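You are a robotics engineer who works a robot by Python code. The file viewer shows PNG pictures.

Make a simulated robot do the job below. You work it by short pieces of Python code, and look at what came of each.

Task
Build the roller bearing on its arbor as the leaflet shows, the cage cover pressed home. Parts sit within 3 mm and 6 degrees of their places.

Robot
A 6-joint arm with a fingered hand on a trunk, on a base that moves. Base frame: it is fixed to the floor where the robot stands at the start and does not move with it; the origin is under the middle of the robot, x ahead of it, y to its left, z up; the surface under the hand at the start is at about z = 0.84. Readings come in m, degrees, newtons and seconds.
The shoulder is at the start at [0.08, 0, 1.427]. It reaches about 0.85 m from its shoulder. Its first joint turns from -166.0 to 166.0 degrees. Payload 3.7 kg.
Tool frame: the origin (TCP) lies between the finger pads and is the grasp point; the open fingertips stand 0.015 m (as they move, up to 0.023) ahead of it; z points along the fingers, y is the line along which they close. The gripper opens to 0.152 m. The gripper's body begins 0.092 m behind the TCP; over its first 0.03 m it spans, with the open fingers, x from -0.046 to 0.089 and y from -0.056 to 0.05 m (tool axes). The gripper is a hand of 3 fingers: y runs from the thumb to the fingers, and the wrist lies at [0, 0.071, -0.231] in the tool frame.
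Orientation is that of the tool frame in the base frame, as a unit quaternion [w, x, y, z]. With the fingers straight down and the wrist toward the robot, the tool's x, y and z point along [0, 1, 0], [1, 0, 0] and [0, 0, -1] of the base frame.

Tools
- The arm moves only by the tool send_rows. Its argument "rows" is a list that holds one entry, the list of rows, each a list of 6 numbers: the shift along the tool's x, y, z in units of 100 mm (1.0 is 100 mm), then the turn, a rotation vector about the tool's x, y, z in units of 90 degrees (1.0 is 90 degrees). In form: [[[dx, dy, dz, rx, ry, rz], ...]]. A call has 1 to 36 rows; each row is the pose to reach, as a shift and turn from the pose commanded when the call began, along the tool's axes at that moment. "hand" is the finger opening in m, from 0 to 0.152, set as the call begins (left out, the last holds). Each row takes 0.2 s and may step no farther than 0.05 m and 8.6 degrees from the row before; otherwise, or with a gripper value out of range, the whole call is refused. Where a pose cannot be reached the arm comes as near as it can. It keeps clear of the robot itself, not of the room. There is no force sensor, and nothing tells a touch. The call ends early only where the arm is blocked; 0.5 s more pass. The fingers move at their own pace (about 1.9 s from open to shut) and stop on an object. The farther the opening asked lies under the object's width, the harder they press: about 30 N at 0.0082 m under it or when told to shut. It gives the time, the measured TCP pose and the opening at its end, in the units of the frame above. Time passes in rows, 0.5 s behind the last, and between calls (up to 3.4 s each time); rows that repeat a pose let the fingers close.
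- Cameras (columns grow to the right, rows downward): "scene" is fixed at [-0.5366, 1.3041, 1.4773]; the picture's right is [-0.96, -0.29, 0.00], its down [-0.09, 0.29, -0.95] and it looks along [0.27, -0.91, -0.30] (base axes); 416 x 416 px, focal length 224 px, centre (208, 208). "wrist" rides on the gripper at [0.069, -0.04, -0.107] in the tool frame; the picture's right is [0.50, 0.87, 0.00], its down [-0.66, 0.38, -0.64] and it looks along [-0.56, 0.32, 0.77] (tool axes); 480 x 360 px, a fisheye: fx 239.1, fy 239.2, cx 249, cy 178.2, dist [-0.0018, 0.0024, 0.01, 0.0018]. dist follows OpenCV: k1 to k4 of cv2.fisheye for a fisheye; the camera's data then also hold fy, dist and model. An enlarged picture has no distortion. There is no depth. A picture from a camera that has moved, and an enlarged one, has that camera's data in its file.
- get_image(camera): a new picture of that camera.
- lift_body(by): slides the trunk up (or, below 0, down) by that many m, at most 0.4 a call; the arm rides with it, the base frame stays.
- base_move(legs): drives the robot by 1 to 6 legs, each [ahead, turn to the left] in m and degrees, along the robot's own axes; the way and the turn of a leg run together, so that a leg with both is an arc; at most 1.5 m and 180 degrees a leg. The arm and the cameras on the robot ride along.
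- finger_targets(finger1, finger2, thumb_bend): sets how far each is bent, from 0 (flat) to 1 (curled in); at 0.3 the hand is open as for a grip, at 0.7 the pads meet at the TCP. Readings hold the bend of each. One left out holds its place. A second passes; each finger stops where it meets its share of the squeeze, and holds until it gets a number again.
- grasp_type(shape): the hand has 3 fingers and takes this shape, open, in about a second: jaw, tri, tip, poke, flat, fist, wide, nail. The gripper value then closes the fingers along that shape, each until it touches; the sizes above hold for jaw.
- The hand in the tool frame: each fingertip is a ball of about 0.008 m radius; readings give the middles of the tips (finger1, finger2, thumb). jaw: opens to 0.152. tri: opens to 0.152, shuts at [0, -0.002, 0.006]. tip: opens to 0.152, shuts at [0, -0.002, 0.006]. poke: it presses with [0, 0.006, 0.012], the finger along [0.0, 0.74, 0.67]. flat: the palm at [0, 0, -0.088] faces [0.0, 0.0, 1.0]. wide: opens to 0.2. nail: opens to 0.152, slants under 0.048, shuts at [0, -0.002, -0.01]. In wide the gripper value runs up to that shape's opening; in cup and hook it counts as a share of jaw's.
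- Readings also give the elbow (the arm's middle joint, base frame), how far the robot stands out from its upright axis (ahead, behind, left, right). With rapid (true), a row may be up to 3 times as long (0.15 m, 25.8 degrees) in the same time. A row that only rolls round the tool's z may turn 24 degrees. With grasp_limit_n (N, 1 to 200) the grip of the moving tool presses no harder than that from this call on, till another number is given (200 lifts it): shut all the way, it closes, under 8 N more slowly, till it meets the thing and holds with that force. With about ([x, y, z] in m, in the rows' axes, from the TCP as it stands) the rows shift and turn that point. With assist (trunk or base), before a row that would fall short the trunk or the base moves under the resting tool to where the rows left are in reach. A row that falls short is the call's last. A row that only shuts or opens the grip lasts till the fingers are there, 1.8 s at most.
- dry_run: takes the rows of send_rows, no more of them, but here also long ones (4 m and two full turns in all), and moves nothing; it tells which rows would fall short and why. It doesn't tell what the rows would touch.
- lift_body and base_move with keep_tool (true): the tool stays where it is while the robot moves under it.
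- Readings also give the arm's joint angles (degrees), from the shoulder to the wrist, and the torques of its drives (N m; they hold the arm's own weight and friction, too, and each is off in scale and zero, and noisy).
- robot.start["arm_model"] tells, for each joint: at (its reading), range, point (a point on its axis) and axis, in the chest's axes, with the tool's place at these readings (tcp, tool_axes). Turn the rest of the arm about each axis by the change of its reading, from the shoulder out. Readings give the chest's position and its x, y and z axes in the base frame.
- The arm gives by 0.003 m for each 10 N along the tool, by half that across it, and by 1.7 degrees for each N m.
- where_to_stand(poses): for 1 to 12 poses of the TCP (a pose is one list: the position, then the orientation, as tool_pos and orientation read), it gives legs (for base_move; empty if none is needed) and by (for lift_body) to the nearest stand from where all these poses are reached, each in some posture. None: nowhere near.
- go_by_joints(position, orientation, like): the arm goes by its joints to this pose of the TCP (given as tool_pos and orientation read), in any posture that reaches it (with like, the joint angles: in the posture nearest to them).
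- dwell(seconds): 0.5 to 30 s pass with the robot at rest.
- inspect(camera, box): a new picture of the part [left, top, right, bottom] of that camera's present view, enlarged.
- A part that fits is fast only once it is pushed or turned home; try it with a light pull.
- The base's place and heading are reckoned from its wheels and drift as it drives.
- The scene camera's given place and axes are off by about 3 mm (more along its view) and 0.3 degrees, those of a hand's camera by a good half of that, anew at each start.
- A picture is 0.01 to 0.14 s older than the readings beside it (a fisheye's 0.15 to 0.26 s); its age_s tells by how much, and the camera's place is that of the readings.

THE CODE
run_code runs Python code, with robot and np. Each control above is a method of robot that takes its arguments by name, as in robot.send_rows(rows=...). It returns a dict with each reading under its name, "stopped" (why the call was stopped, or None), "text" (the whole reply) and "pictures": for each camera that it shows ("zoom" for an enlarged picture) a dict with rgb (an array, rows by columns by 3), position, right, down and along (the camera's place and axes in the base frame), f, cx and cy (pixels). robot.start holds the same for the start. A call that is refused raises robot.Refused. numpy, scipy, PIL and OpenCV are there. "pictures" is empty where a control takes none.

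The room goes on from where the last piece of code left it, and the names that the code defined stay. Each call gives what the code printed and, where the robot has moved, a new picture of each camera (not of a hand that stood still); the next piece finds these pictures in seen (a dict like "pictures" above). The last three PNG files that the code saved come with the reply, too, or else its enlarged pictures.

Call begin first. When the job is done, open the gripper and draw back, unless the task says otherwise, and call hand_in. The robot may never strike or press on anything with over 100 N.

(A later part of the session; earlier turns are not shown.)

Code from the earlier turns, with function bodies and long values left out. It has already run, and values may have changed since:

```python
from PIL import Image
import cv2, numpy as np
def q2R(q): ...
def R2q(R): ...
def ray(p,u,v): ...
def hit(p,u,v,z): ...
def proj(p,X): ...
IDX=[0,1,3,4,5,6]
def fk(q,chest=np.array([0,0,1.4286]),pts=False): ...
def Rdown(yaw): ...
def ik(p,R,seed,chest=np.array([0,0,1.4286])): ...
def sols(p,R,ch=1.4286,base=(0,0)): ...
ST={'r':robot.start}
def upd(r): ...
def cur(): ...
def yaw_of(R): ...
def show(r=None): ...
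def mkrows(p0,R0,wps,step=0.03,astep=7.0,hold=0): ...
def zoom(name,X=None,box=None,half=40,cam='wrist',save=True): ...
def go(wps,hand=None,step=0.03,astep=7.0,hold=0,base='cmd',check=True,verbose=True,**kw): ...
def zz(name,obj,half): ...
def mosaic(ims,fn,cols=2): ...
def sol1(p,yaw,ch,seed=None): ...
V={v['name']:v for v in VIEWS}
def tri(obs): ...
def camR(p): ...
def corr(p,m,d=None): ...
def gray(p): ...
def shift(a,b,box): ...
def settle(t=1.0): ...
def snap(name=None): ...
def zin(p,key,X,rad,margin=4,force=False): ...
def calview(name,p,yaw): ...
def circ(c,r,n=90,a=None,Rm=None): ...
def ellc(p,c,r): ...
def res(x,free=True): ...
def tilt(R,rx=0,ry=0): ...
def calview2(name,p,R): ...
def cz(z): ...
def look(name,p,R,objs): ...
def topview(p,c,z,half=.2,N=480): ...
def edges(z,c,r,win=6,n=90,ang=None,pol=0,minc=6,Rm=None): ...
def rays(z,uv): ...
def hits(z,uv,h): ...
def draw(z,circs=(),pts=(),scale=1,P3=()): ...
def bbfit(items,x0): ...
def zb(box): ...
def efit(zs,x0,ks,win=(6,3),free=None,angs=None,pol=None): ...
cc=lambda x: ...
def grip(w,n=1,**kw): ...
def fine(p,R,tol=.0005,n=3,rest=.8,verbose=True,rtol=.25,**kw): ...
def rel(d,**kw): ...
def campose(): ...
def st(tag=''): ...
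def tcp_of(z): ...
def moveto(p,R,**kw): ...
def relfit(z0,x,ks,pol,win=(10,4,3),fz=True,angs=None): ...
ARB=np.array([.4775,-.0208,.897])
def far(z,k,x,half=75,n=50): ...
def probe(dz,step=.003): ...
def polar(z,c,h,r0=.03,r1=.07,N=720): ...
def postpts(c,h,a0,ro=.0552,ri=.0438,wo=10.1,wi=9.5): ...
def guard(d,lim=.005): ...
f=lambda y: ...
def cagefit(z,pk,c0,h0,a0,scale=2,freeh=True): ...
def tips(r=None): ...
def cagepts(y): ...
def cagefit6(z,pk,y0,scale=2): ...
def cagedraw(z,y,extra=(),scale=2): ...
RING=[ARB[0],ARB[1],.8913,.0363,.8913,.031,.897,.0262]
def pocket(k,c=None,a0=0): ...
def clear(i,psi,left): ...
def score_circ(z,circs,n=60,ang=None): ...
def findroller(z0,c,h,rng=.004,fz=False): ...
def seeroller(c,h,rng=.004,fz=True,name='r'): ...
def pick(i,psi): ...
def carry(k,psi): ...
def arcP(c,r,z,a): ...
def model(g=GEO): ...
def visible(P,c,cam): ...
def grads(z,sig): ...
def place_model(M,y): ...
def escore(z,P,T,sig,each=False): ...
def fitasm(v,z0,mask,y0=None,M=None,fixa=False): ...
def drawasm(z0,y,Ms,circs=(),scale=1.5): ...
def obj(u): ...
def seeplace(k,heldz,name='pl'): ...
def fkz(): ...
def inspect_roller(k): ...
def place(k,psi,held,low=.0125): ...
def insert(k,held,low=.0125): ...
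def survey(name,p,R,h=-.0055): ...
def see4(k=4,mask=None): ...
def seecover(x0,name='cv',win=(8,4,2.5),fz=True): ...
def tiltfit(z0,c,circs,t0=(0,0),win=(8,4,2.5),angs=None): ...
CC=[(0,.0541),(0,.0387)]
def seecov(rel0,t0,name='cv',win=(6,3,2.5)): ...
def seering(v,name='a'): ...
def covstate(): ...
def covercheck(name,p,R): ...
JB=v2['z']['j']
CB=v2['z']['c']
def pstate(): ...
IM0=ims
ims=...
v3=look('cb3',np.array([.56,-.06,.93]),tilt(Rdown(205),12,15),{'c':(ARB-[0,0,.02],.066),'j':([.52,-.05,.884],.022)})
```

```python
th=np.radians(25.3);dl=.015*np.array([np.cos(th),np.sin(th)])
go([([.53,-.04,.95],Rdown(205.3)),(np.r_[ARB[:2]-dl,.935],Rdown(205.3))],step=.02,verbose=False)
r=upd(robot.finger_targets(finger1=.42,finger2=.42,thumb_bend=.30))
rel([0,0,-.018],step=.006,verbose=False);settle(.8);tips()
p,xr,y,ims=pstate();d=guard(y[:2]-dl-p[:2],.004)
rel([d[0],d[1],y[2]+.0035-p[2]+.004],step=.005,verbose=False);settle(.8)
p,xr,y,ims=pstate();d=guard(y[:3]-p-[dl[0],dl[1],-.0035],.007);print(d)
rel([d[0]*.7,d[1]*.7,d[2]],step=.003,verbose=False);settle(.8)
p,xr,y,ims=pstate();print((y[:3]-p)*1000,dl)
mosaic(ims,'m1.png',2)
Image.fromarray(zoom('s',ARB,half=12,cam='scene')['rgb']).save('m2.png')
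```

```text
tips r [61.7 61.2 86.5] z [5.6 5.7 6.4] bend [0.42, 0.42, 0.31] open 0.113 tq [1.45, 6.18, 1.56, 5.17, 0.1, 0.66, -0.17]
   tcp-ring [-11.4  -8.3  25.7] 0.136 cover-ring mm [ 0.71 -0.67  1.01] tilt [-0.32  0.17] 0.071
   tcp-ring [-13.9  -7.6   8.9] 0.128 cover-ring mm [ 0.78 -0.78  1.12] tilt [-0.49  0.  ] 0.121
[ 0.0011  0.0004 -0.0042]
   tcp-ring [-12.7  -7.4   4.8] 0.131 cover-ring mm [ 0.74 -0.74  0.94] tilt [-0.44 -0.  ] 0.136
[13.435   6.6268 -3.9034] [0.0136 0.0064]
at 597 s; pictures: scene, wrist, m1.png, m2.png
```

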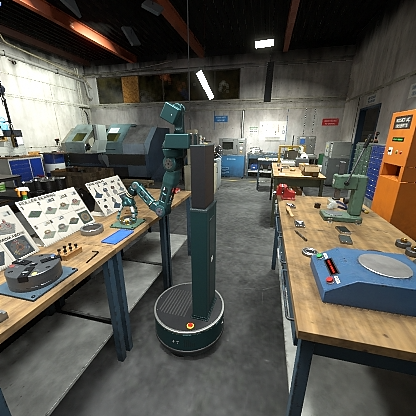

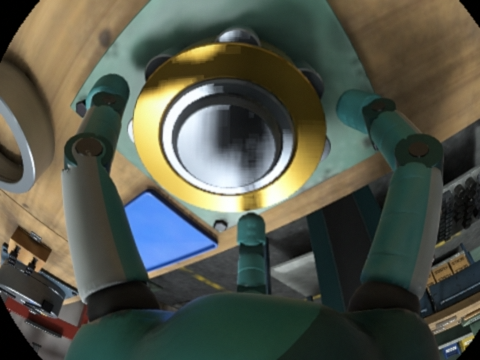

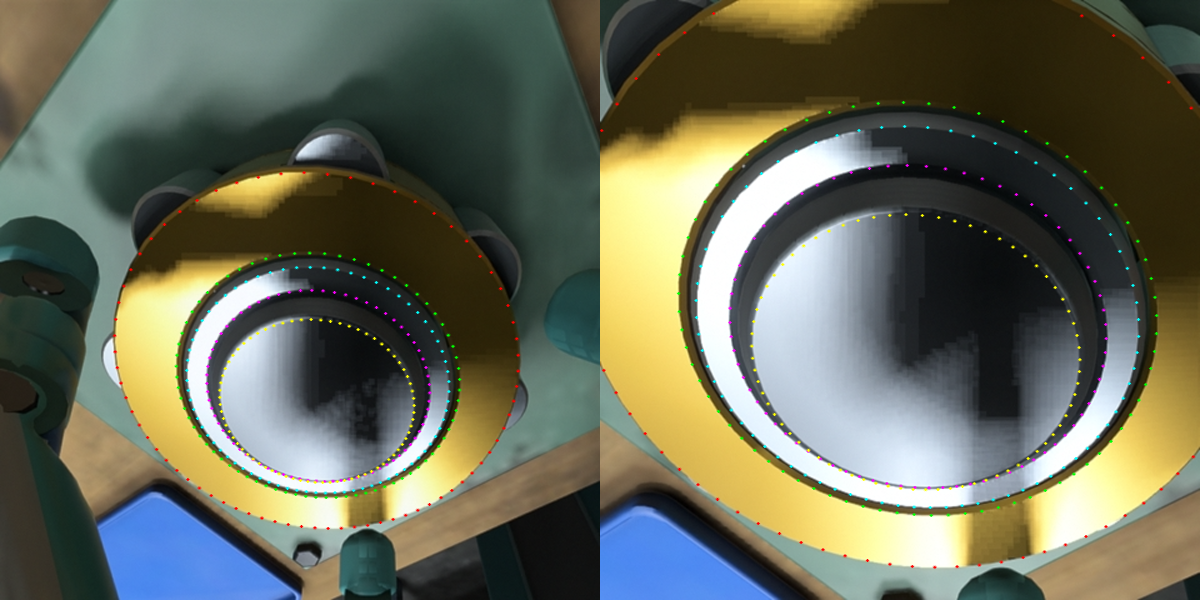

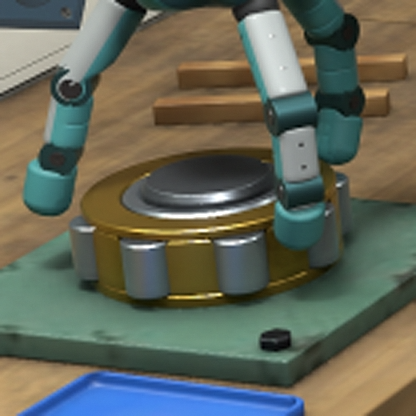

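```python
r=upd(robot.finger_targets(finger1=.455,finger2=.455,thumb_bend=.342));settle(.5)
r=upd(robot.finger_targets(finger1=.497,finger2=.497,thumb_bend=.372));settle(.8);tips()
def sc_(): return cv2.resize(robot.inspect(camera='scene',box=[119,212,137,230])['pictures']['zoom']['rgb'],(600,600),interpolation=cv2.INTER_CUBIC)
def wz_(): return cv2.resize(robot.inspect(camera='wrist',box=[200,10,280,90])['pictures']['zoom']['rgb'],(600,600))
def pstate2(h):
    v=snap('pp');p=tcp_of(v)[0];za=zin(v,'a',ARB-[0,0,.004],.043,force=True);zc_=zin(v,'c',ARB-[0,0,.008],.066,force=True)
    xr,e,n=relfit(za,RING,[0,1,2],{},win=(8,4,2.5))
    y,e2,C=tiltfit(zc_,p+[dl[0],dl[1],-.004],CC,(0,0),(8,4,2.5))
    print('   tcp-ring',np.round((p-xr[:3])*1000,1),e,'cover-ring mm',np.round((y[:3]-xr[:3])*1000,2),'tilt',np.round(y[3:],2),e2)
    return y[2]-xr[2]
h0=pstate2(0);A=[sc_(),wz_()]
for i in range(4):
    probe(.0015);h=pstate2(0)
    if h-h0>.002:break
A+=[sc_(),wz_()];tips()
mosaic(A,'m1.png',2)
```

```text
tips r [51.2 52.3 78.1] z [6.2 6.4 7.1] bend [0.47, 0.47, 0.36] open 0.0982 tq [1.31, 5.76, 1.62, 4.62, -0.14, 0.29, -0.13]
   tcp-ring [-12.6  -7.2   5.5] 0.131 cover-ring mm [ 0.78 -0.74  1.05] tilt [-0.49  0.06] 0.091
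cmd z 0.8970 meas-cmd [ 0.9 -0.5 -0.2] fk-cmd [ 0.1 -1.1 -0.5] tq [1.2, 6.45, 1.64, 5.34, 0.04, 0.59, -0.17] open 0.0982 None
   tcp-ring [-12.6  -7.2   5.9] 0.136 cover-ring mm [ 0.79 -0.73  1.05] tilt [-0.5  0.1] 0.095
cmd z 0.8985 meas-cmd [ 0.2 -1.8 -1.3] fk-cmd [-0.1 -1.1 -1.6] tq [1.07, 7.57, 1.88, 6.18, 0.15, 0.92, -0.14] open 0.098 None
   tcp-ring [-12.6  -7.2   6.3] 0.127 cover-ring mm [ 0.74 -0.76  0.92] tilt [-0.39  0.05] 0.083
cmd z 0.9000 meas-cmd [ 0.3 -1.2  3.9] fk-cmd [ 1.9 -1.8  3.7] tq [2.04, 5.29, 1.71, 3.44, -0.34, 0.48, -0.38] open 0.0969 None
   tcp-ring [-12.2  -6.8  12. ] 0.182 cover-ring mm [0.38 0.63 3.25] tilt [4.07 3.57] 0.24
tips r [52.  48.7 75.8] z [7.1 6.1 4.5] bend [0.47, 0.49, 0.4] open 0.0969 tq [2.04, 5.29, 1.71, 3.44, -0.34, 0.48, -0.38]
at 604 s; pictures: scene, wrist, m1.png
```

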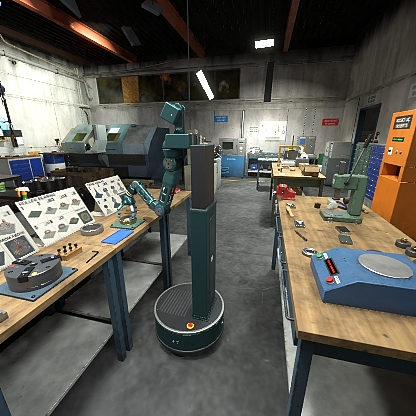

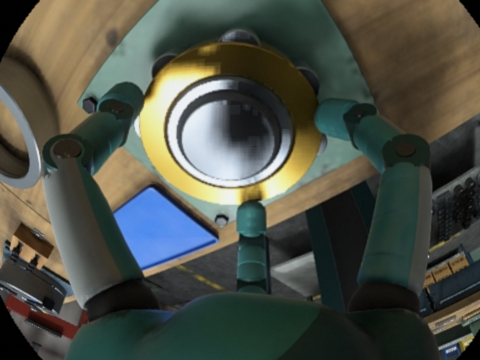

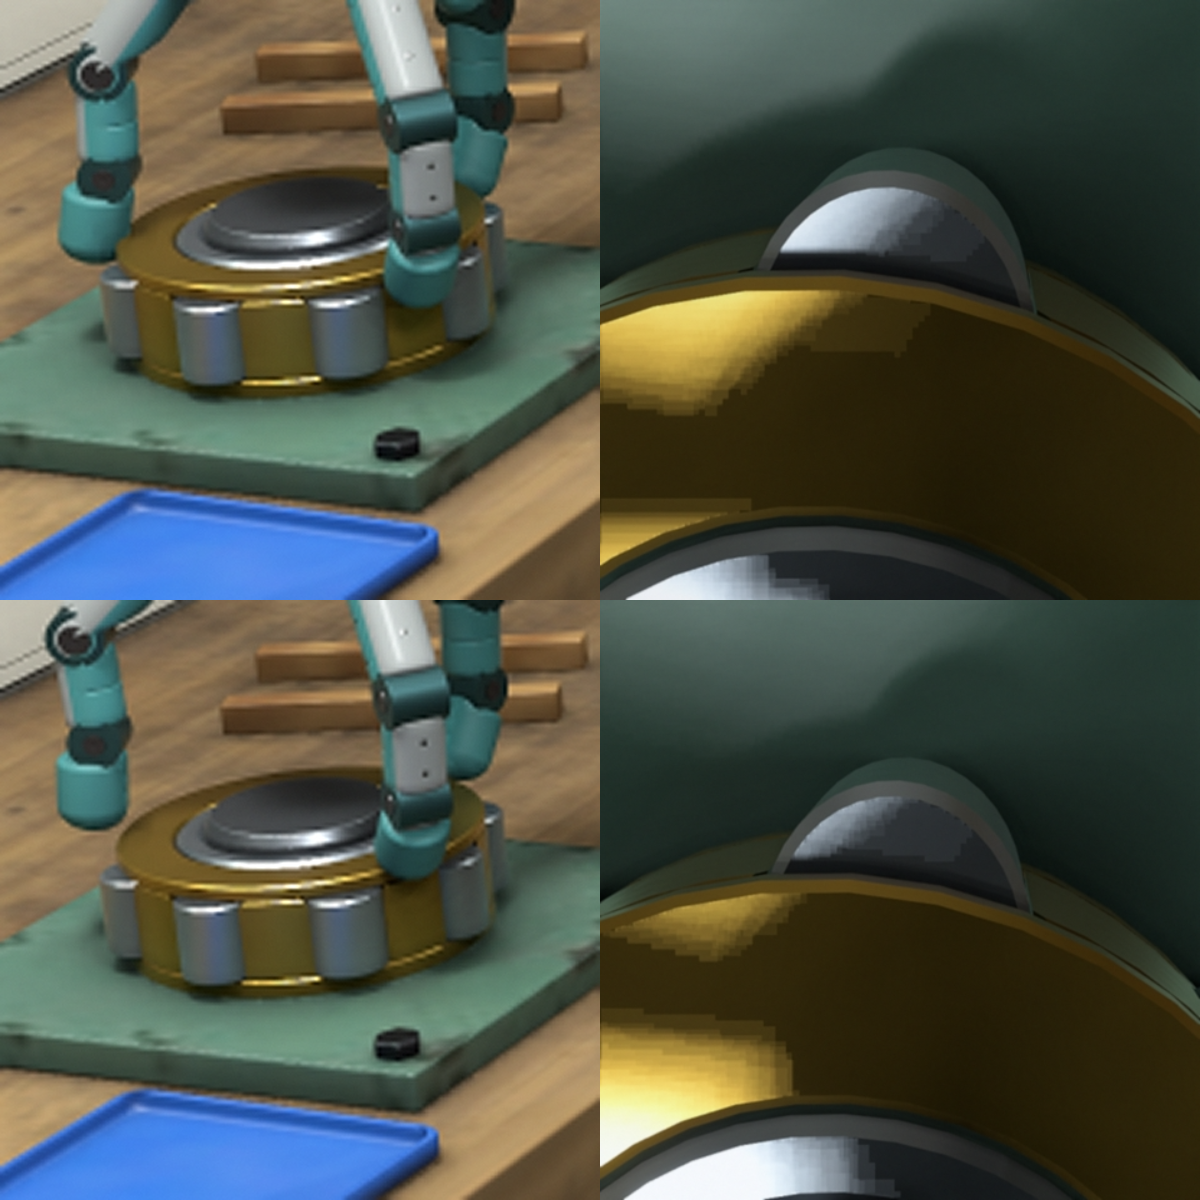

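```python
r=upd(robot.finger_targets(finger1=.42,finger2=.42,thumb_bend=.30));settle(.8);tips()
p,xr,y,ims=pstate();d=guard(y[:3]-p-[dl[0],dl[1],-.0018],.009);print(d)
rel([d[0]*.7,d[1]*.7,d[2]],step=.003,verbose=False);settle(.8)
p,xr,y,ims=pstate();print((y[:3]-p)*1000)
r=upd(robot.finger_targets(finger1=.455,finger2=.455,thumb_bend=.342));settle(.5)
r=upd(robot.finger_targets(finger1=.497,finger2=.497,thumb_bend=.372));settle(.8);tips()
def pstate2(h):
    v=snap('pp');p=tcp_of(v)[0];za=zin(v,'a',ARB-[0,0,.004],.043,force=True);zc_=zin(v,'c',ARB-[0,0,.008],.066,force=True)
    xr,e,n=relfit(za,RING,[0,1,2],{},win=(8,4,2.5))
    y,e2,C=tiltfit(zc_,p+[dl[0],dl[1],-.003],CC,(0,0),(8,4,2.5))
    print('   tcp-ring',np.round((p-xr[:3])*1000,1),e,'cover-ring mm',np.round((y[:3]-xr[:3])*1000,2),'tilt',np.round(y[3:],2),e2)
    return y[2]-xr[2],p[2]-y[2]
h0,g0_=pstate2(0);A=[sc_(),wz_()]
for i in range(6):
    probe(.0012);h,g=pstate2(0)
    if h-h0>.0017 or g>.0048:break
A+=[sc_(),wz_()];tips()
mosaic(A,'m1.png',2)
```

```text
tips r [61.1 62.3 84.1] z [6.6 5.3 5.8] bend [0.42, 0.42, 0.32] open 0.113 tq [0.81, 6.15, 1.84, 5.52, 0.09, 0.75, -0.15]
   tcp-ring [-14.   -7.1   7.5] 0.206 cover-ring mm [-0.9   0.19 -0.73] tilt [-0.28  0.06] 0.095
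[-0.0005  0.0008 -0.0065]
   tcp-ring [-12.8  -6.6   2.4] 0.142 cover-ring mm [ 0.31 -0.2   0.39] tilt [-0.41  0.02] 0.12
[13.1573  6.4192 -2.0181]
tips r [52.  53.2 77.8] z [6.4 6.5 7.5] bend [0.47, 0.47, 0.35] open 0.0986 tq [0.88, 6.07, 1.8, 4.72, -0.08, 0.46, -0.14]
   tcp-ring [-12.6  -7.1   3.5] 0.12 cover-ring mm [ 0.68 -0.74  0.92] tilt [-0.29 -0.  ] 0.097
cmd z 0.8948 meas-cmd [ 1.5 -1.6  0.5] fk-cmd [ 0.4 -2.  -0.2] tq [0.96, 6.71, 1.83, 5.51, 0.08, 0.64, -0.14] open 0.0986 None
   tcp-ring [-12.7  -7.1   4. ] 0.127 cover-ring mm [ 0.69 -0.71  0.92] tilt [-0.39 -0.01] 0.12
cmd z 0.8960 meas-cmd [-0.1 -2.1 -1. ] fk-cmd [ 0.4 -1.5 -0.9] tq [0.26, 6.43, 1.99, 5.82, 0.46, 0.61, -0.05] open 0.0986 None
   tcp-ring [-12.7  -6.9   4.1] 0.12 cover-ring mm [ 0.72 -0.69  0.94] tilt [-0.38  0.02] 0.122
cmd z 0.8972 meas-cmd [-0.  -2.2 -1.8] fk-cmd [ 0.4 -1.2 -1.6] tq [1.04, 7.52, 1.79, 6.41, 0.31, 1.0, -0.08] open 0.0985 None
   tcp-ring [-12.7  -7.    4.5] 0.127 cover-ring mm [ 0.72 -0.7   0.91] tilt [-0.43  0.14] 0.1
cmd z 0.8984 meas-cmd [ 1.4 -2.6 -1.8] fk-cmd [ 0.1 -2.2 -2. ] tq [0.7, 8.37, 1.92, 6.71, 0.22, 1.23, -0.1] open 0.0986 None
   tcp-ring [-13.   -7.2   5.4] 0.127 cover-ring mm [ 0.76 -0.75  0.99] tilt [-0.47  0.06] 0.102
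cmd z 0.8996 meas-cmd [ 1.3 -2.4 -3.2] fk-cmd [ 0.  -1.8 -2.8] tq [0.82, 9.35, 1.76, 7.27, 0.28, 1.54, -0.18] open 0.0983 None
   tcp-ring [-12.8  -7.2   6. ] 0.132 cover-ring mm [ 0.78 -0.71  0.94] tilt [-0.42  0.17] 0.081
tips r [52.  53.5 77.8] z [6.4 6.1 7.5] bend [0.47, 0.47, 0.35] open 0.0983 tq [0.82, 9.35, 1.76, 7.27, 0.28, 1.54, -0.18]
at 616 s; pictures: scene, wrist, m1.png
```

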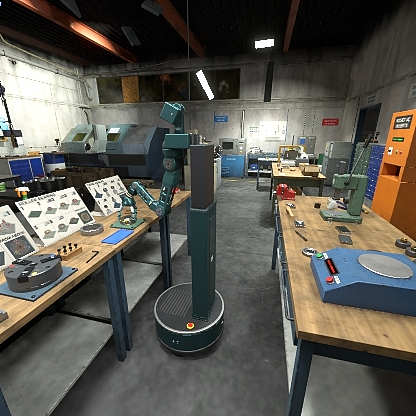

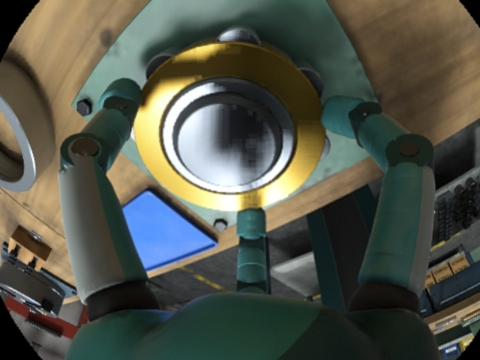

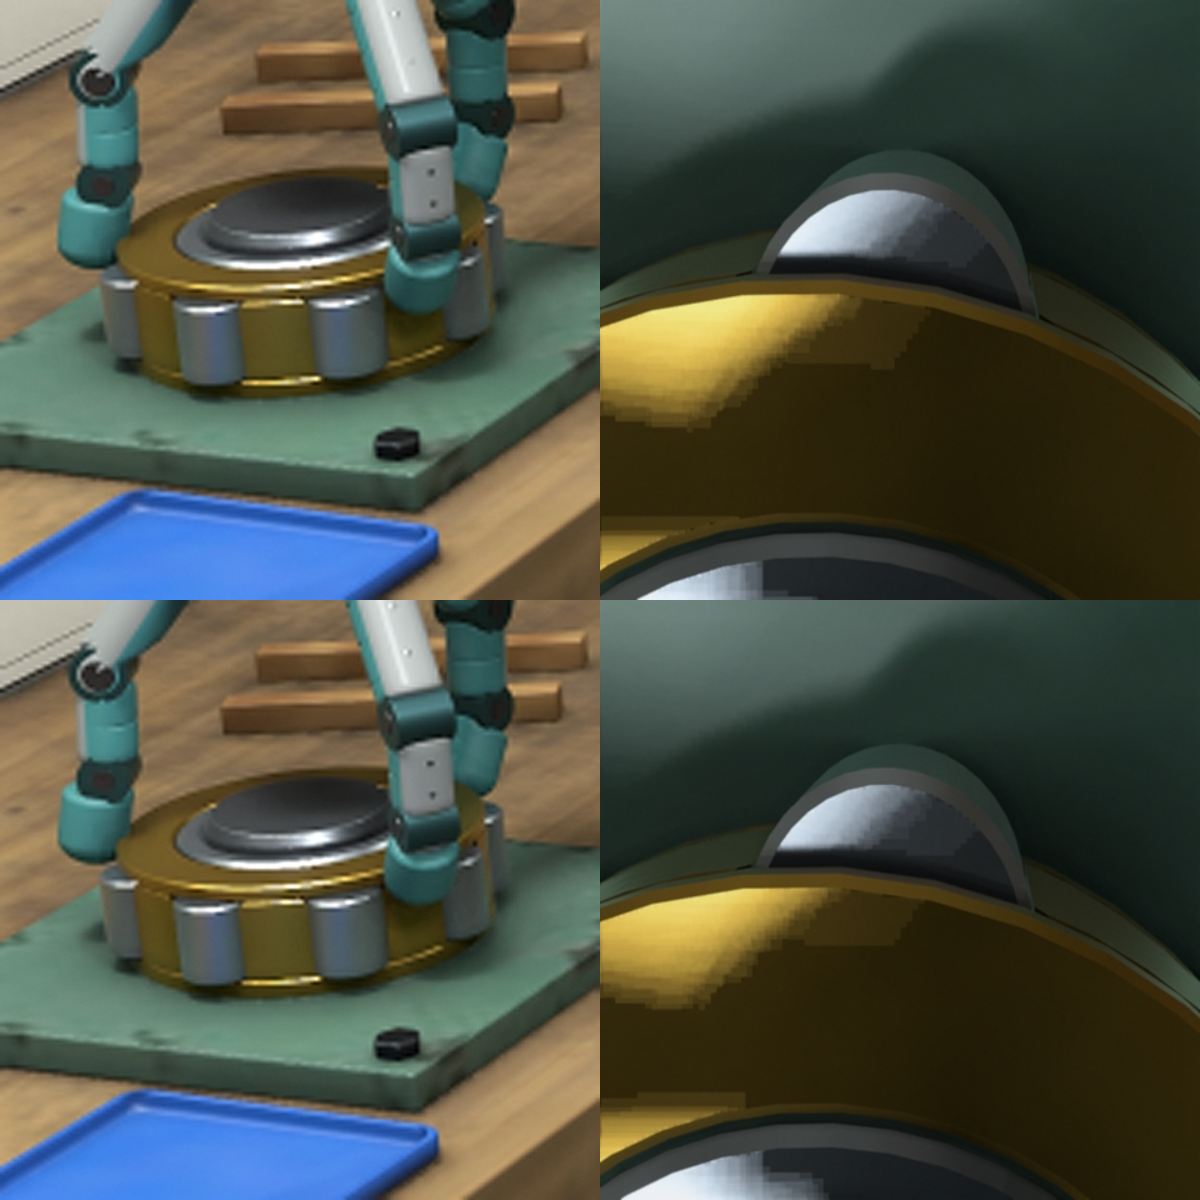

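```python
def meantq(n=4):
    T=[]
    for i in range(n): T.append(settle(.5)['joint torques'])
    return np.mean(T,0)[IDX]
def jac(q):
    p0,R0=fk(q);J=[]
    for i in IDX:
        q2=q.copy();q2[i]+=.01;J.append((fk(q2)[0]-p0)/np.radians(.01))
    return np.array(J)
q=np.array(ST['r']['joint angles']);J=jac(q);tq_pull=meantq()
rel([0,0,-.0035],step=.002,verbose=False,check=False);settle(.5)
r=upd(robot.finger_targets(finger1=.42,finger2=.42,thumb_bend=.30));settle(.8)
rel([0,0,.003],step=.002,verbose=False,check=False);settle(.5);tq_free=meantq()
print(J.round(3));print(tq_pull,tq_free)
F=lambda t:np.linalg.lstsq(J,np.array(t)-tq_free,rcond=None)[0].round(1)
print('pull',F(tq_pull),'carrying cover',F([.94,6.6,5.9,.2,.97,-.15]),'press',F([1.08,-3.02,-3.92,-.86,-1.07,-.35]))
p,xr,y,ims=pstate()
```

```text
[[-0.027 -0.383  0.   ]
 [ 0.404 -0.073  0.382]
 [ 0.083 -0.015  0.277]
 [ 0.011  0.213  0.031]
 [ 0.229  0.     0.064]
 [-0.04   0.085  0.   ]]
[ 1.1525  8.92    7.25    0.255   1.6175 -0.18  ] [ 1.035   6.19    5.2575  0.08    0.6925 -0.1475]
pull [ 1.3 -0.3  6.2] carrying cover [-0.2  0.3  1.8] press [  5.5  -0.6 -32. ]
   tcp-ring [-12.9  -6.9   8.2] 0.128 cover-ring mm [ 0.75 -0.71  1.06] tilt [-0.47  0.1 ] 0.113
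at 625 s; pictures: scene, wrist, 1458_zoom.png, 1459_zoom.png
```

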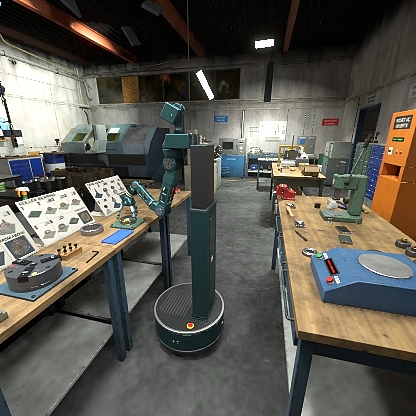

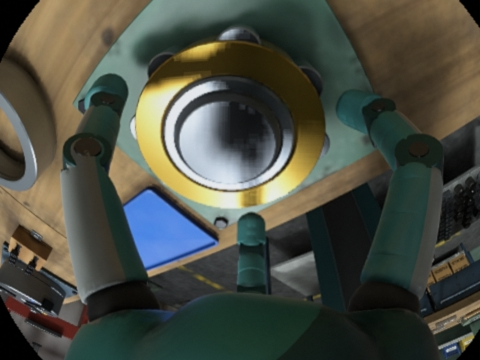

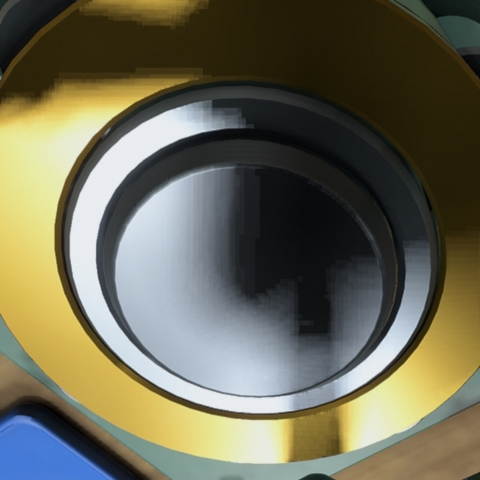

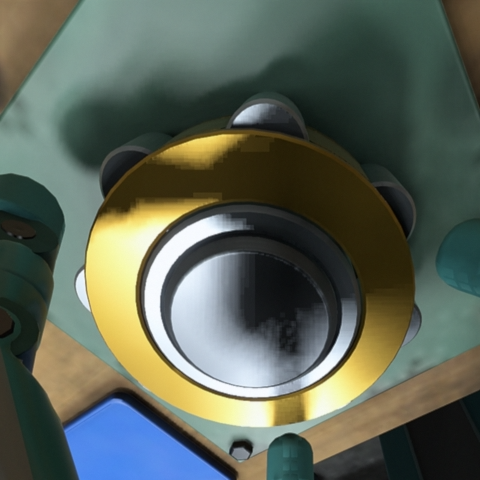

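```python
rel([0,0,.04],step=.01,verbose=False)
r=upd(robot.grasp_type(shape='jaw'))
OC=np.array([.6281,.175])
go([([.55,.07,.95],Rdown(210)),([OC[0],OC[1],.95],Rdown(214)),([OC[0],OC[1],.915],Rdown(214))],step=.025);settle(1)
v=snap('oh');p=tcp_of(v)[0];z0=zin(v,'outer',[OC[0],OC[1],.868],.08,force=True)
xo2,e,n=efit([cz(V['o1']['z']['outer']),cz(V['o2']['z']['outer']),cz(z0)],[.6281,.175,.879,.0697,.879,.0567],[0,1],win=(7,4,3),pol={0:-1,1:1});print(xo2,e,n)
x,e,n=relfit(z0,xo2,[0,1],{0:-1,1:1},win=(8,4,2.5));print(x,e,n,(x[:3]-p)*1000)
zb_=zin(v,'far',[OC[0]-.055,OC[1]+.025,.86],.03,force=True)
mosaic([draw(cz(z0),cc(x),scale=1.5),draw(cz(zb_),cc(x)+[([x[0],x[1],.8405],.0635),([x[0],x[1],.843],.062)],scale=1.5)],'m1.png',2)
```

```text
t 630.4 pos [0.6288, 0.1725, 0.9165] yaw -146.2 z [-0.0001 -0.0045 -1.    ] open 0.1507 q [-15.3, 41.7, 0.0, 71.5, 12.0, -75.1, 162.4] chest 1.3081 stopped None
   meas-cmd mm [ 0.7 -2.5  1.5] deg [-0.26  0.01 -0.21]
[0.6276 0.175  0.8793 0.07   0.8793 0.0571] 0.3018773199469915 446
[0.6265 0.1755 0.8779 0.07   0.878  0.0571] 0.134 145 [ -0.6628   3.1944 -39.0592]
at 631 s; pictures: scene, wrist, m1.png
```

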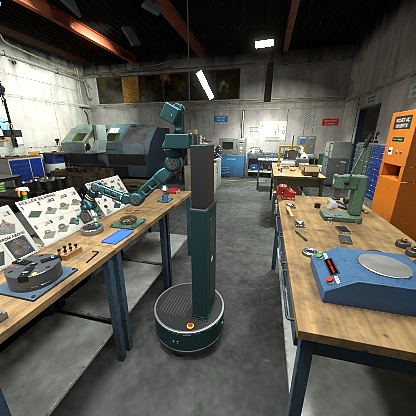

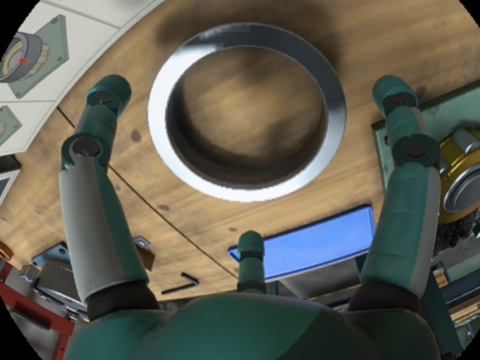

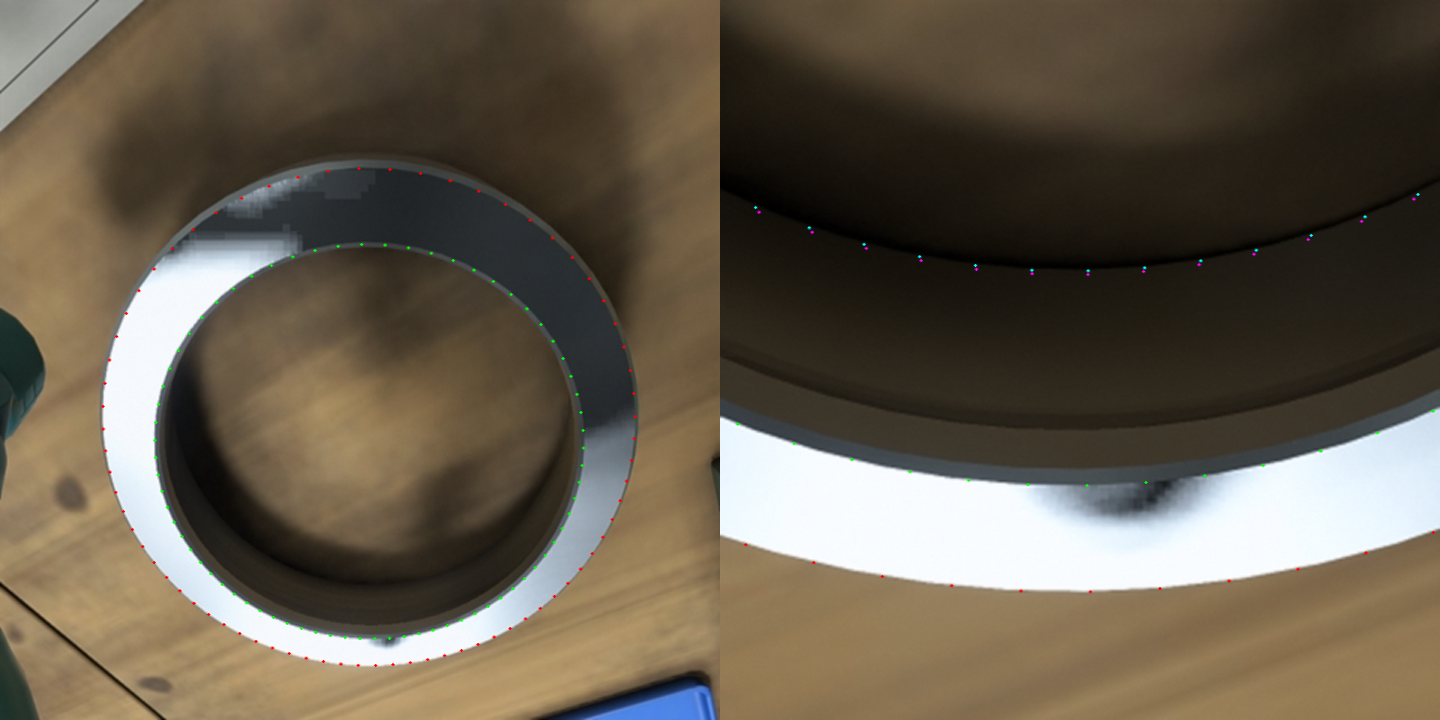

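```python
r=upd(robot.finger_targets(finger1=.275,finger2=.275,thumb_bend=.275));settle(.5);tips()
d=guard(x[:2]-p[:2],.005)
rel([d[0],d[1],-.012],step=.006,verbose=False,grasp_limit_n=45);settle(.8)
OUT=[x[0],x[1],.8785,.0699,.8785,.0570]
def seeouter(x0,fz=True,win=(8,4,2.5)):
    v=snap('oh');p=tcp_of(v)[0];z0=zin(v,'outer',[x0[0],x0[1],x0[2]-.003],.078,force=True)
    x,e,n=relfit(z0,x0,[0,1],{0:-1,1:1},win=win,fz=fz);print('outer-tcp',np.round((x[:3]-p)*1000,1),x[:3],e,n);return x,p,z0,v
x,p,z0,v=seeouter(OUT);d=guard(x[:2]-p[:2],.003)
rel([d[0]*.7,d[1]*.7,(x[2]-.0075)-p[2]],step=.006,verbose=False);settle(.8)
x,p,z0,v=seeouter(OUT);tips()
Image.fromarray(draw(cz(z0),cc(x),scale=1.5)).save('m1.png')
Image.fromarray(zoom('s',[OC[0],OC[1],.87],half=20,cam='scene')['rgb']).save('m2.png')
```

```text
tips r [87.5 87.3 87.9] z [3.6 5.3 5.2] bend [0.27, 0.27, 0.28] open 0.1374 tq [0.88, 11.36, 1.7, 6.11, -0.01, 0.71, -0.17]
outer-tcp [ -0.1  -0.4 -26.5] [0.6276 0.1757 0.8791] 0.16 144
outer-tcp [-0.9 -0.8  7.6] [0.6285 0.1747 0.8778] 0.173 137
tips r [87.5 87.3 87.9] z [3.6 5.3 5.2] bend [0.27, 0.27, 0.28] open 0.1374 tq [0.82, 11.44, 1.89, 6.11, 0.01, 0.75, -0.19]
at 637 s; pictures: scene, wrist, m1.png, m2.png
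```

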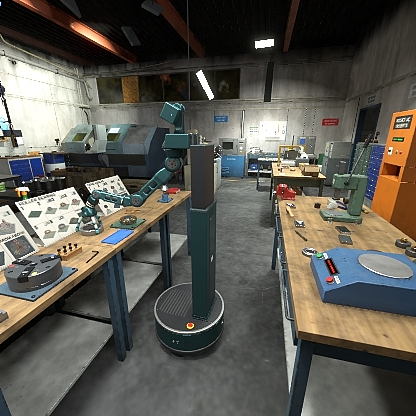

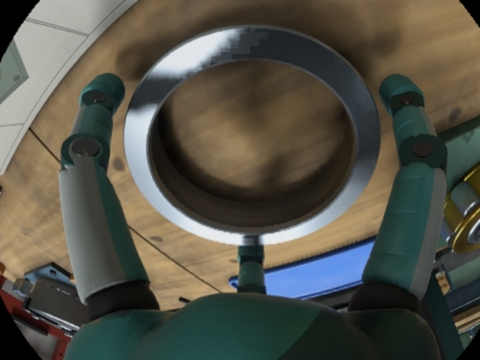

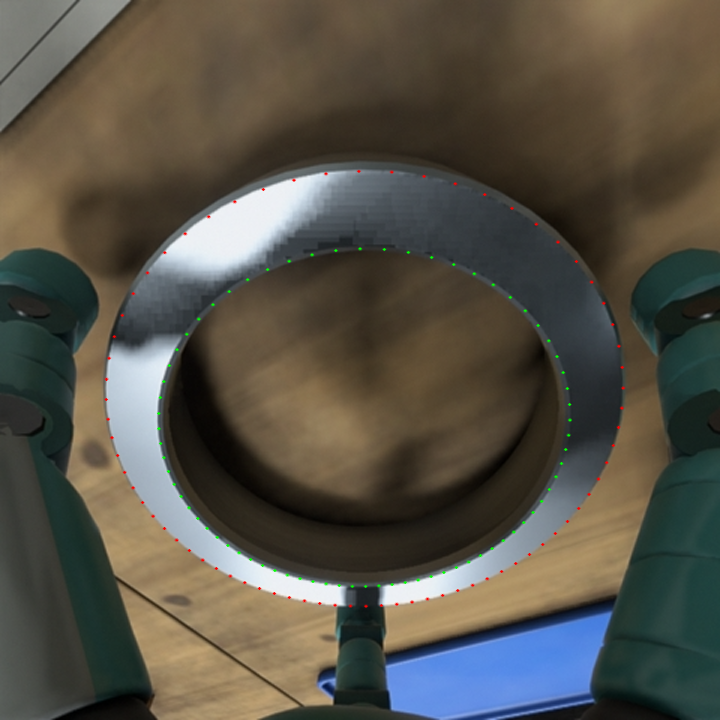

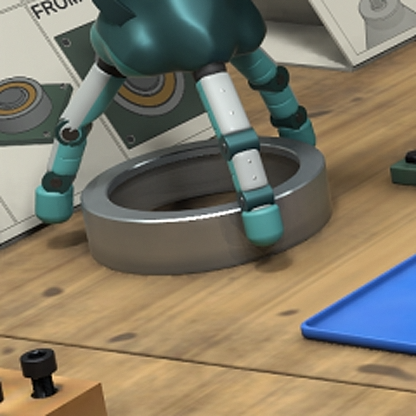

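```python
rel([-.0006,-.0006,0],verbose=False,check=False)
r=grip(.124,n=4,grasp_limit_n=45);settle(.8);tips();print(r['shape'])
rel([0,0,.016],step=.003,verbose=False);settle(1);tips();show()
OCC=[(0,.0699),(0,.0570)]
def seeo(rel0,t0=(0,0),win=(8,4,2.5)):
    v=snap('o');p=tcp_of(v)[0];z0=zin(v,'o',p+rel0-[0,0,.003],.077,force=True)
    y,e,C=tiltfit(z0,p+rel0,OCC,t0,win);print('outer-tcp',np.round((y[:3]-p)*1000,2),'tilt',np.round(y[3:],2),e);return y,p,z0,C,v
y,p,z0,C,v=seeo(np.array([0,0,.007]));settle(2);y,p,z0,C,v=seeo(y[:3]-p,y[3:])
Image.fromarray(draw(cz(z0),C,scale=2)).save('m1.png')
Image.fromarray(zoom('s',[OC[0],OC[1],.87],half=20,cam='scene')['rgb']).save('m2.png')
```

```text
tips r [75.7 76.2 77.7] z [7.4 6.9 7.2] bend [0.34, 0.34, 0.33] open 0.1418 tq [1.12, 9.55, 1.97, 4.75, -0.1, 0.02, -0.13]
jaw
tips r [75.7 76.  77.7] z [7.4 8.3 7.2] bend [0.34, 0.34, 0.33] open 0.1423 tq [1.07, 17.08, 2.0, 10.17, 0.25, 1.72, -0.15]
t 643.3 pos [0.6269, 0.1761, 0.8845] yaw -146.2 z [-0.0019 -0.0035 -1.    ] open 0.1423 q [-15.7, 40.0, 0.0, 68.2, 12.1, -70.2, 161.6] chest 1.3077 stopped None
outer-tcp [-0.39  0.12  6.41] tilt [0.05 0.18] 0.086
outer-tcp [-0.41  0.13  6.4 ] tilt [0.02 0.13] 0.094
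at 645 s; pictures: scene, wrist, m1.png, m2.png
```

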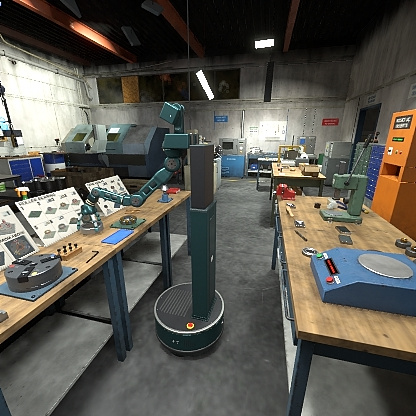

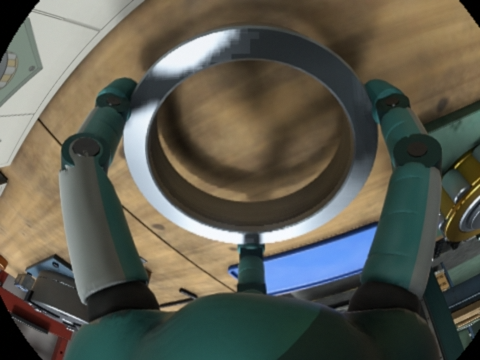

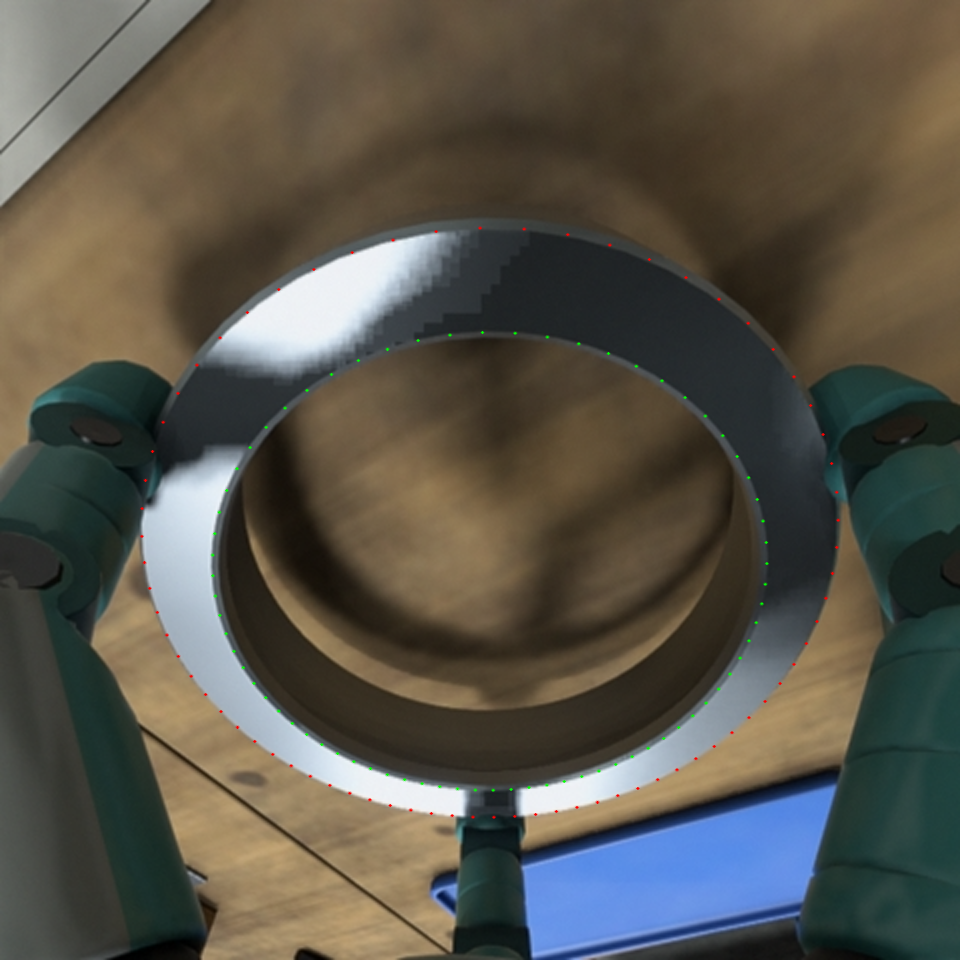

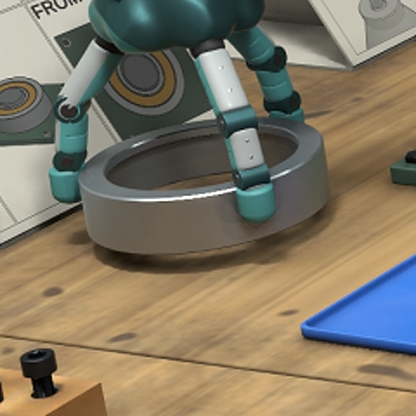

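```python
ho=y[:3]-p
go([(np.r_[ST['cmd'][0][:2],.955],ST['cmd'][1]),([ARB[0]-.0003,ARB[1]+.001,.955],Rdown(208)),([ARB[0]-.0003,ARB[1]+.001,.936],Rdown(208))],step=.014);settle(1);tips()
def ostate():
    y,p,z0,C,v=seeo(ho,(0,0),(6,3,2.5))
    za=zin(v,'a',ARB-[0,0,.008],.06,force=True)
    xr,e,n=relfit(za,RING+[.8921,.0387,.8921,.0541],[0,2,3,4],{},win=(7,4,2.5));d=xr[:3]-y[:3]
    print('   ring',xr[:3],e,n,'axis-outer',np.round(d*1000,2))
    Rm=C[0][2];B=[(y[:3]-Rm[:,2]*.0355,.062,Rm)]
    return d,y,[draw(cz(z0),C+B,scale=1.5),draw(cz(za),B+cc(xr),scale=1.5)]
d,y,ims=ostate();mosaic(ims,'m1.png',2)
```

```text
t 651.0 pos [0.4767, -0.0214, 0.9374] yaw -152.0 z [-0.0014  0.0055 -1.    ] open 0.142 q [9.5, 18.0, 0.0, 120.8, 24.0, -103.8, 155.7] chest 1.3088 stopped None
   meas-cmd mm [-0.5 -1.6  1.4] deg [ 0.31  0.08 -0.01]
tips r [75.7 76.  77.7] z [7.4 8.3 7.2] bend [0.34, 0.34, 0.33] open 0.142 tq [1.11, 10.97, 2.01, 8.06, 0.42, 1.67, -0.19]
outer-tcp [-0.62  0.27  6.22] tilt [ 0.26 -0.05] 0.132
   ring [ 0.4772 -0.0204  0.8931] 0.149 259 axis-outer [  1.37   0.94 -51.26]
at 652 s; pictures: scene, wrist, m1.png
```

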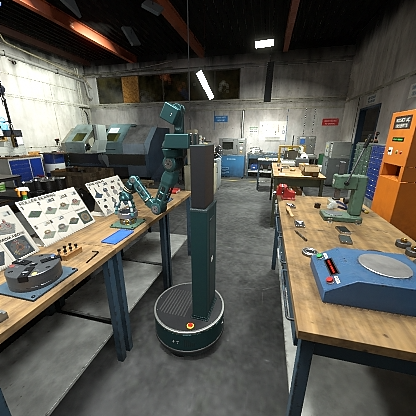

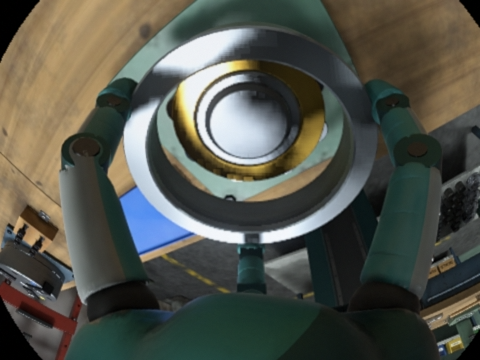

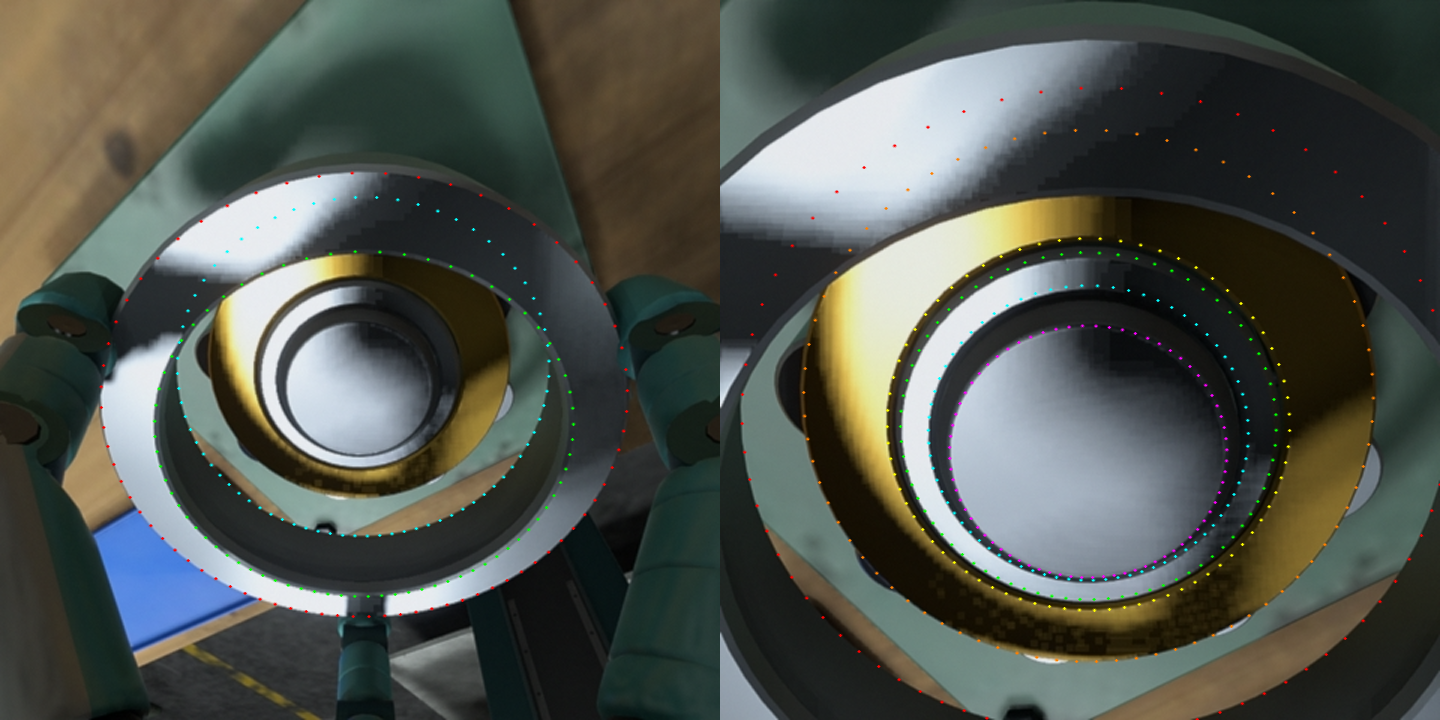

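```python
dd=guard(d[:2],.004)*.8
rel([dd[0],dd[1],-.016],step=.004,verbose=False);settle(.8)
for it in range(4):
    d,y,ims=ostate()
    if np.linalg.norm(d[:2])<.0005:break
    dd=guard(d[:2],.003)*.6;rel([dd[0],dd[1],0],verbose=False,check=False);settle(.8)
mosaic(ims,'m1.png',2)
Image.fromarray(zoom('s',ARB,half=14,cam='scene')['rgb']).save('m2.png')
```

```text
outer-tcp [-0.63  0.29  6.22] tilt [ 0.21 -0.08] 0.127
   ring [ 0.4768 -0.0205  0.8909] 0.244 278 axis-outer [ -1.32   0.71 -35.84]
outer-tcp [-0.63  0.29  6.25] tilt [ 0.12 -0.21] 0.128
   ring [ 0.4775 -0.0207  0.8918] 0.183 263 axis-outer [  0.18   0.17 -35.35]
at 656 s; pictures: scene, wrist, m1.png, m2.png
```

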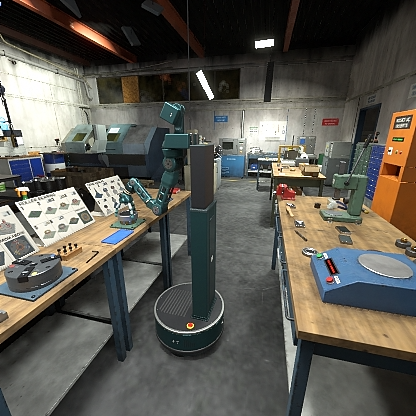

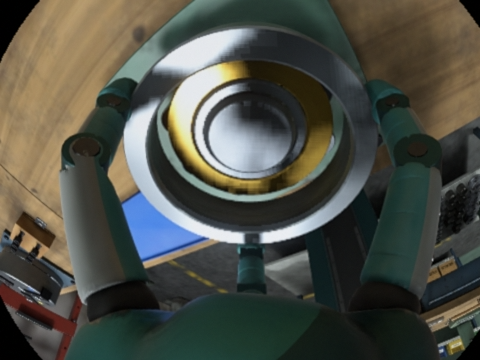

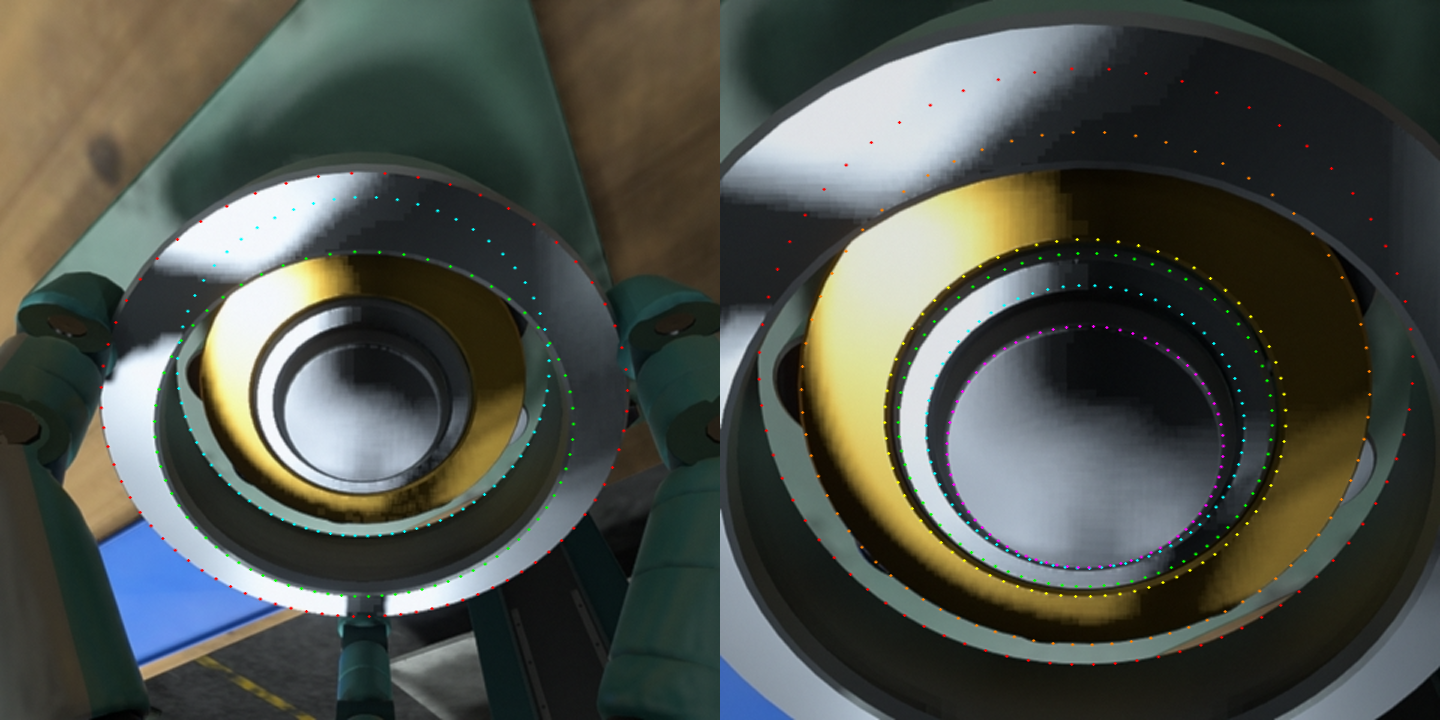

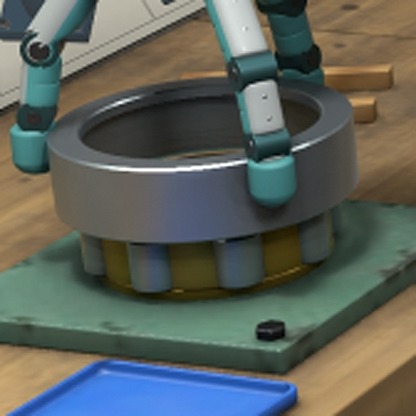

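```python
for i in range(5):
    probe(-.002);d,y,ims=ostate()
    if (fkz()-ST['cmd'][0])[2]>.004:break
mosaic(ims,'m1.png',2)
Image.fromarray(zoom('s',ARB,half=14,cam='scene')['rgb']).save('m2.png')
```

```text
cmd z 0.9180 meas-cmd [ 0.6 -2.1  1.3] fk-cmd [-0.9 -2.   1. ] tq [0.93, 10.89, 2.02, 8.42, 0.48, 1.62, -0.13] open 0.142 None
outer-tcp [-0.64  0.3   6.19] tilt [ 0.18 -0.15] 0.13
   ring [ 0.4769 -0.0205  0.8927] 0.15 266 axis-outer [  0.5   -0.19 -32.91]
cmd z 0.9160 meas-cmd [-0.4 -2.1  1.1] fk-cmd [-1.1 -1.8  1.5] tq [0.99, 10.7, 1.86, 8.36, 0.53, 1.61, -0.15] open 0.1423 None
outer-tcp [-0.63  0.32  6.17] tilt [ 0.19 -0.03] 0.117
   ring [ 0.4757 -0.0215  0.8915] 0.176 265 axis-outer [  0.67  -0.33 -31.17]
cmd z 0.9140 meas-cmd [ 0.4 -2.7  1.8] fk-cmd [-0.6 -2.7  0.9] tq [1.32, 10.71, 1.66, 8.47, 0.37, 1.67, -0.15] open 0.1423 None
outer-tcp [-0.68  0.32  6.2 ] tilt [ 0.23 -0.06] 0.122
   ring [ 0.4761 -0.022   0.8916] 0.281 282 axis-outer [ -0.62   0.79 -29.53]
cmd z 0.9120 meas-cmd [ 1.  -2.8  0.7] fk-cmd [-0.7 -2.1  0.8] tq [1.14, 10.89, 1.91, 8.69, 0.5, 1.6, -0.17] open 0.1423 None
outer-tcp [-0.66  0.33  6.17] tilt [ 0.09 -0.16] 0.122
   ring [ 0.477  -0.0213  0.89  ] 0.219 284 axis-outer [ -0.17   0.15 -27.23]
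cmd z 0.9100 meas-cmd [ 0.6 -3.1  0.4] fk-cmd [-0.6 -2.8  0.5] tq [0.83, 10.64, 1.9, 8.69, 0.52, 1.63, -0.19] open 0.1424 None
outer-tcp [-0.69  0.32  6.15] tilt [ 0.16 -0.1 ] 0.129
   ring [ 0.476  -0.021   0.8903] 0.284 282 axis-outer [ -0.75   0.71 -25.31]
at 663 s; pictures: scene, wrist, m1.png, m2.png
```

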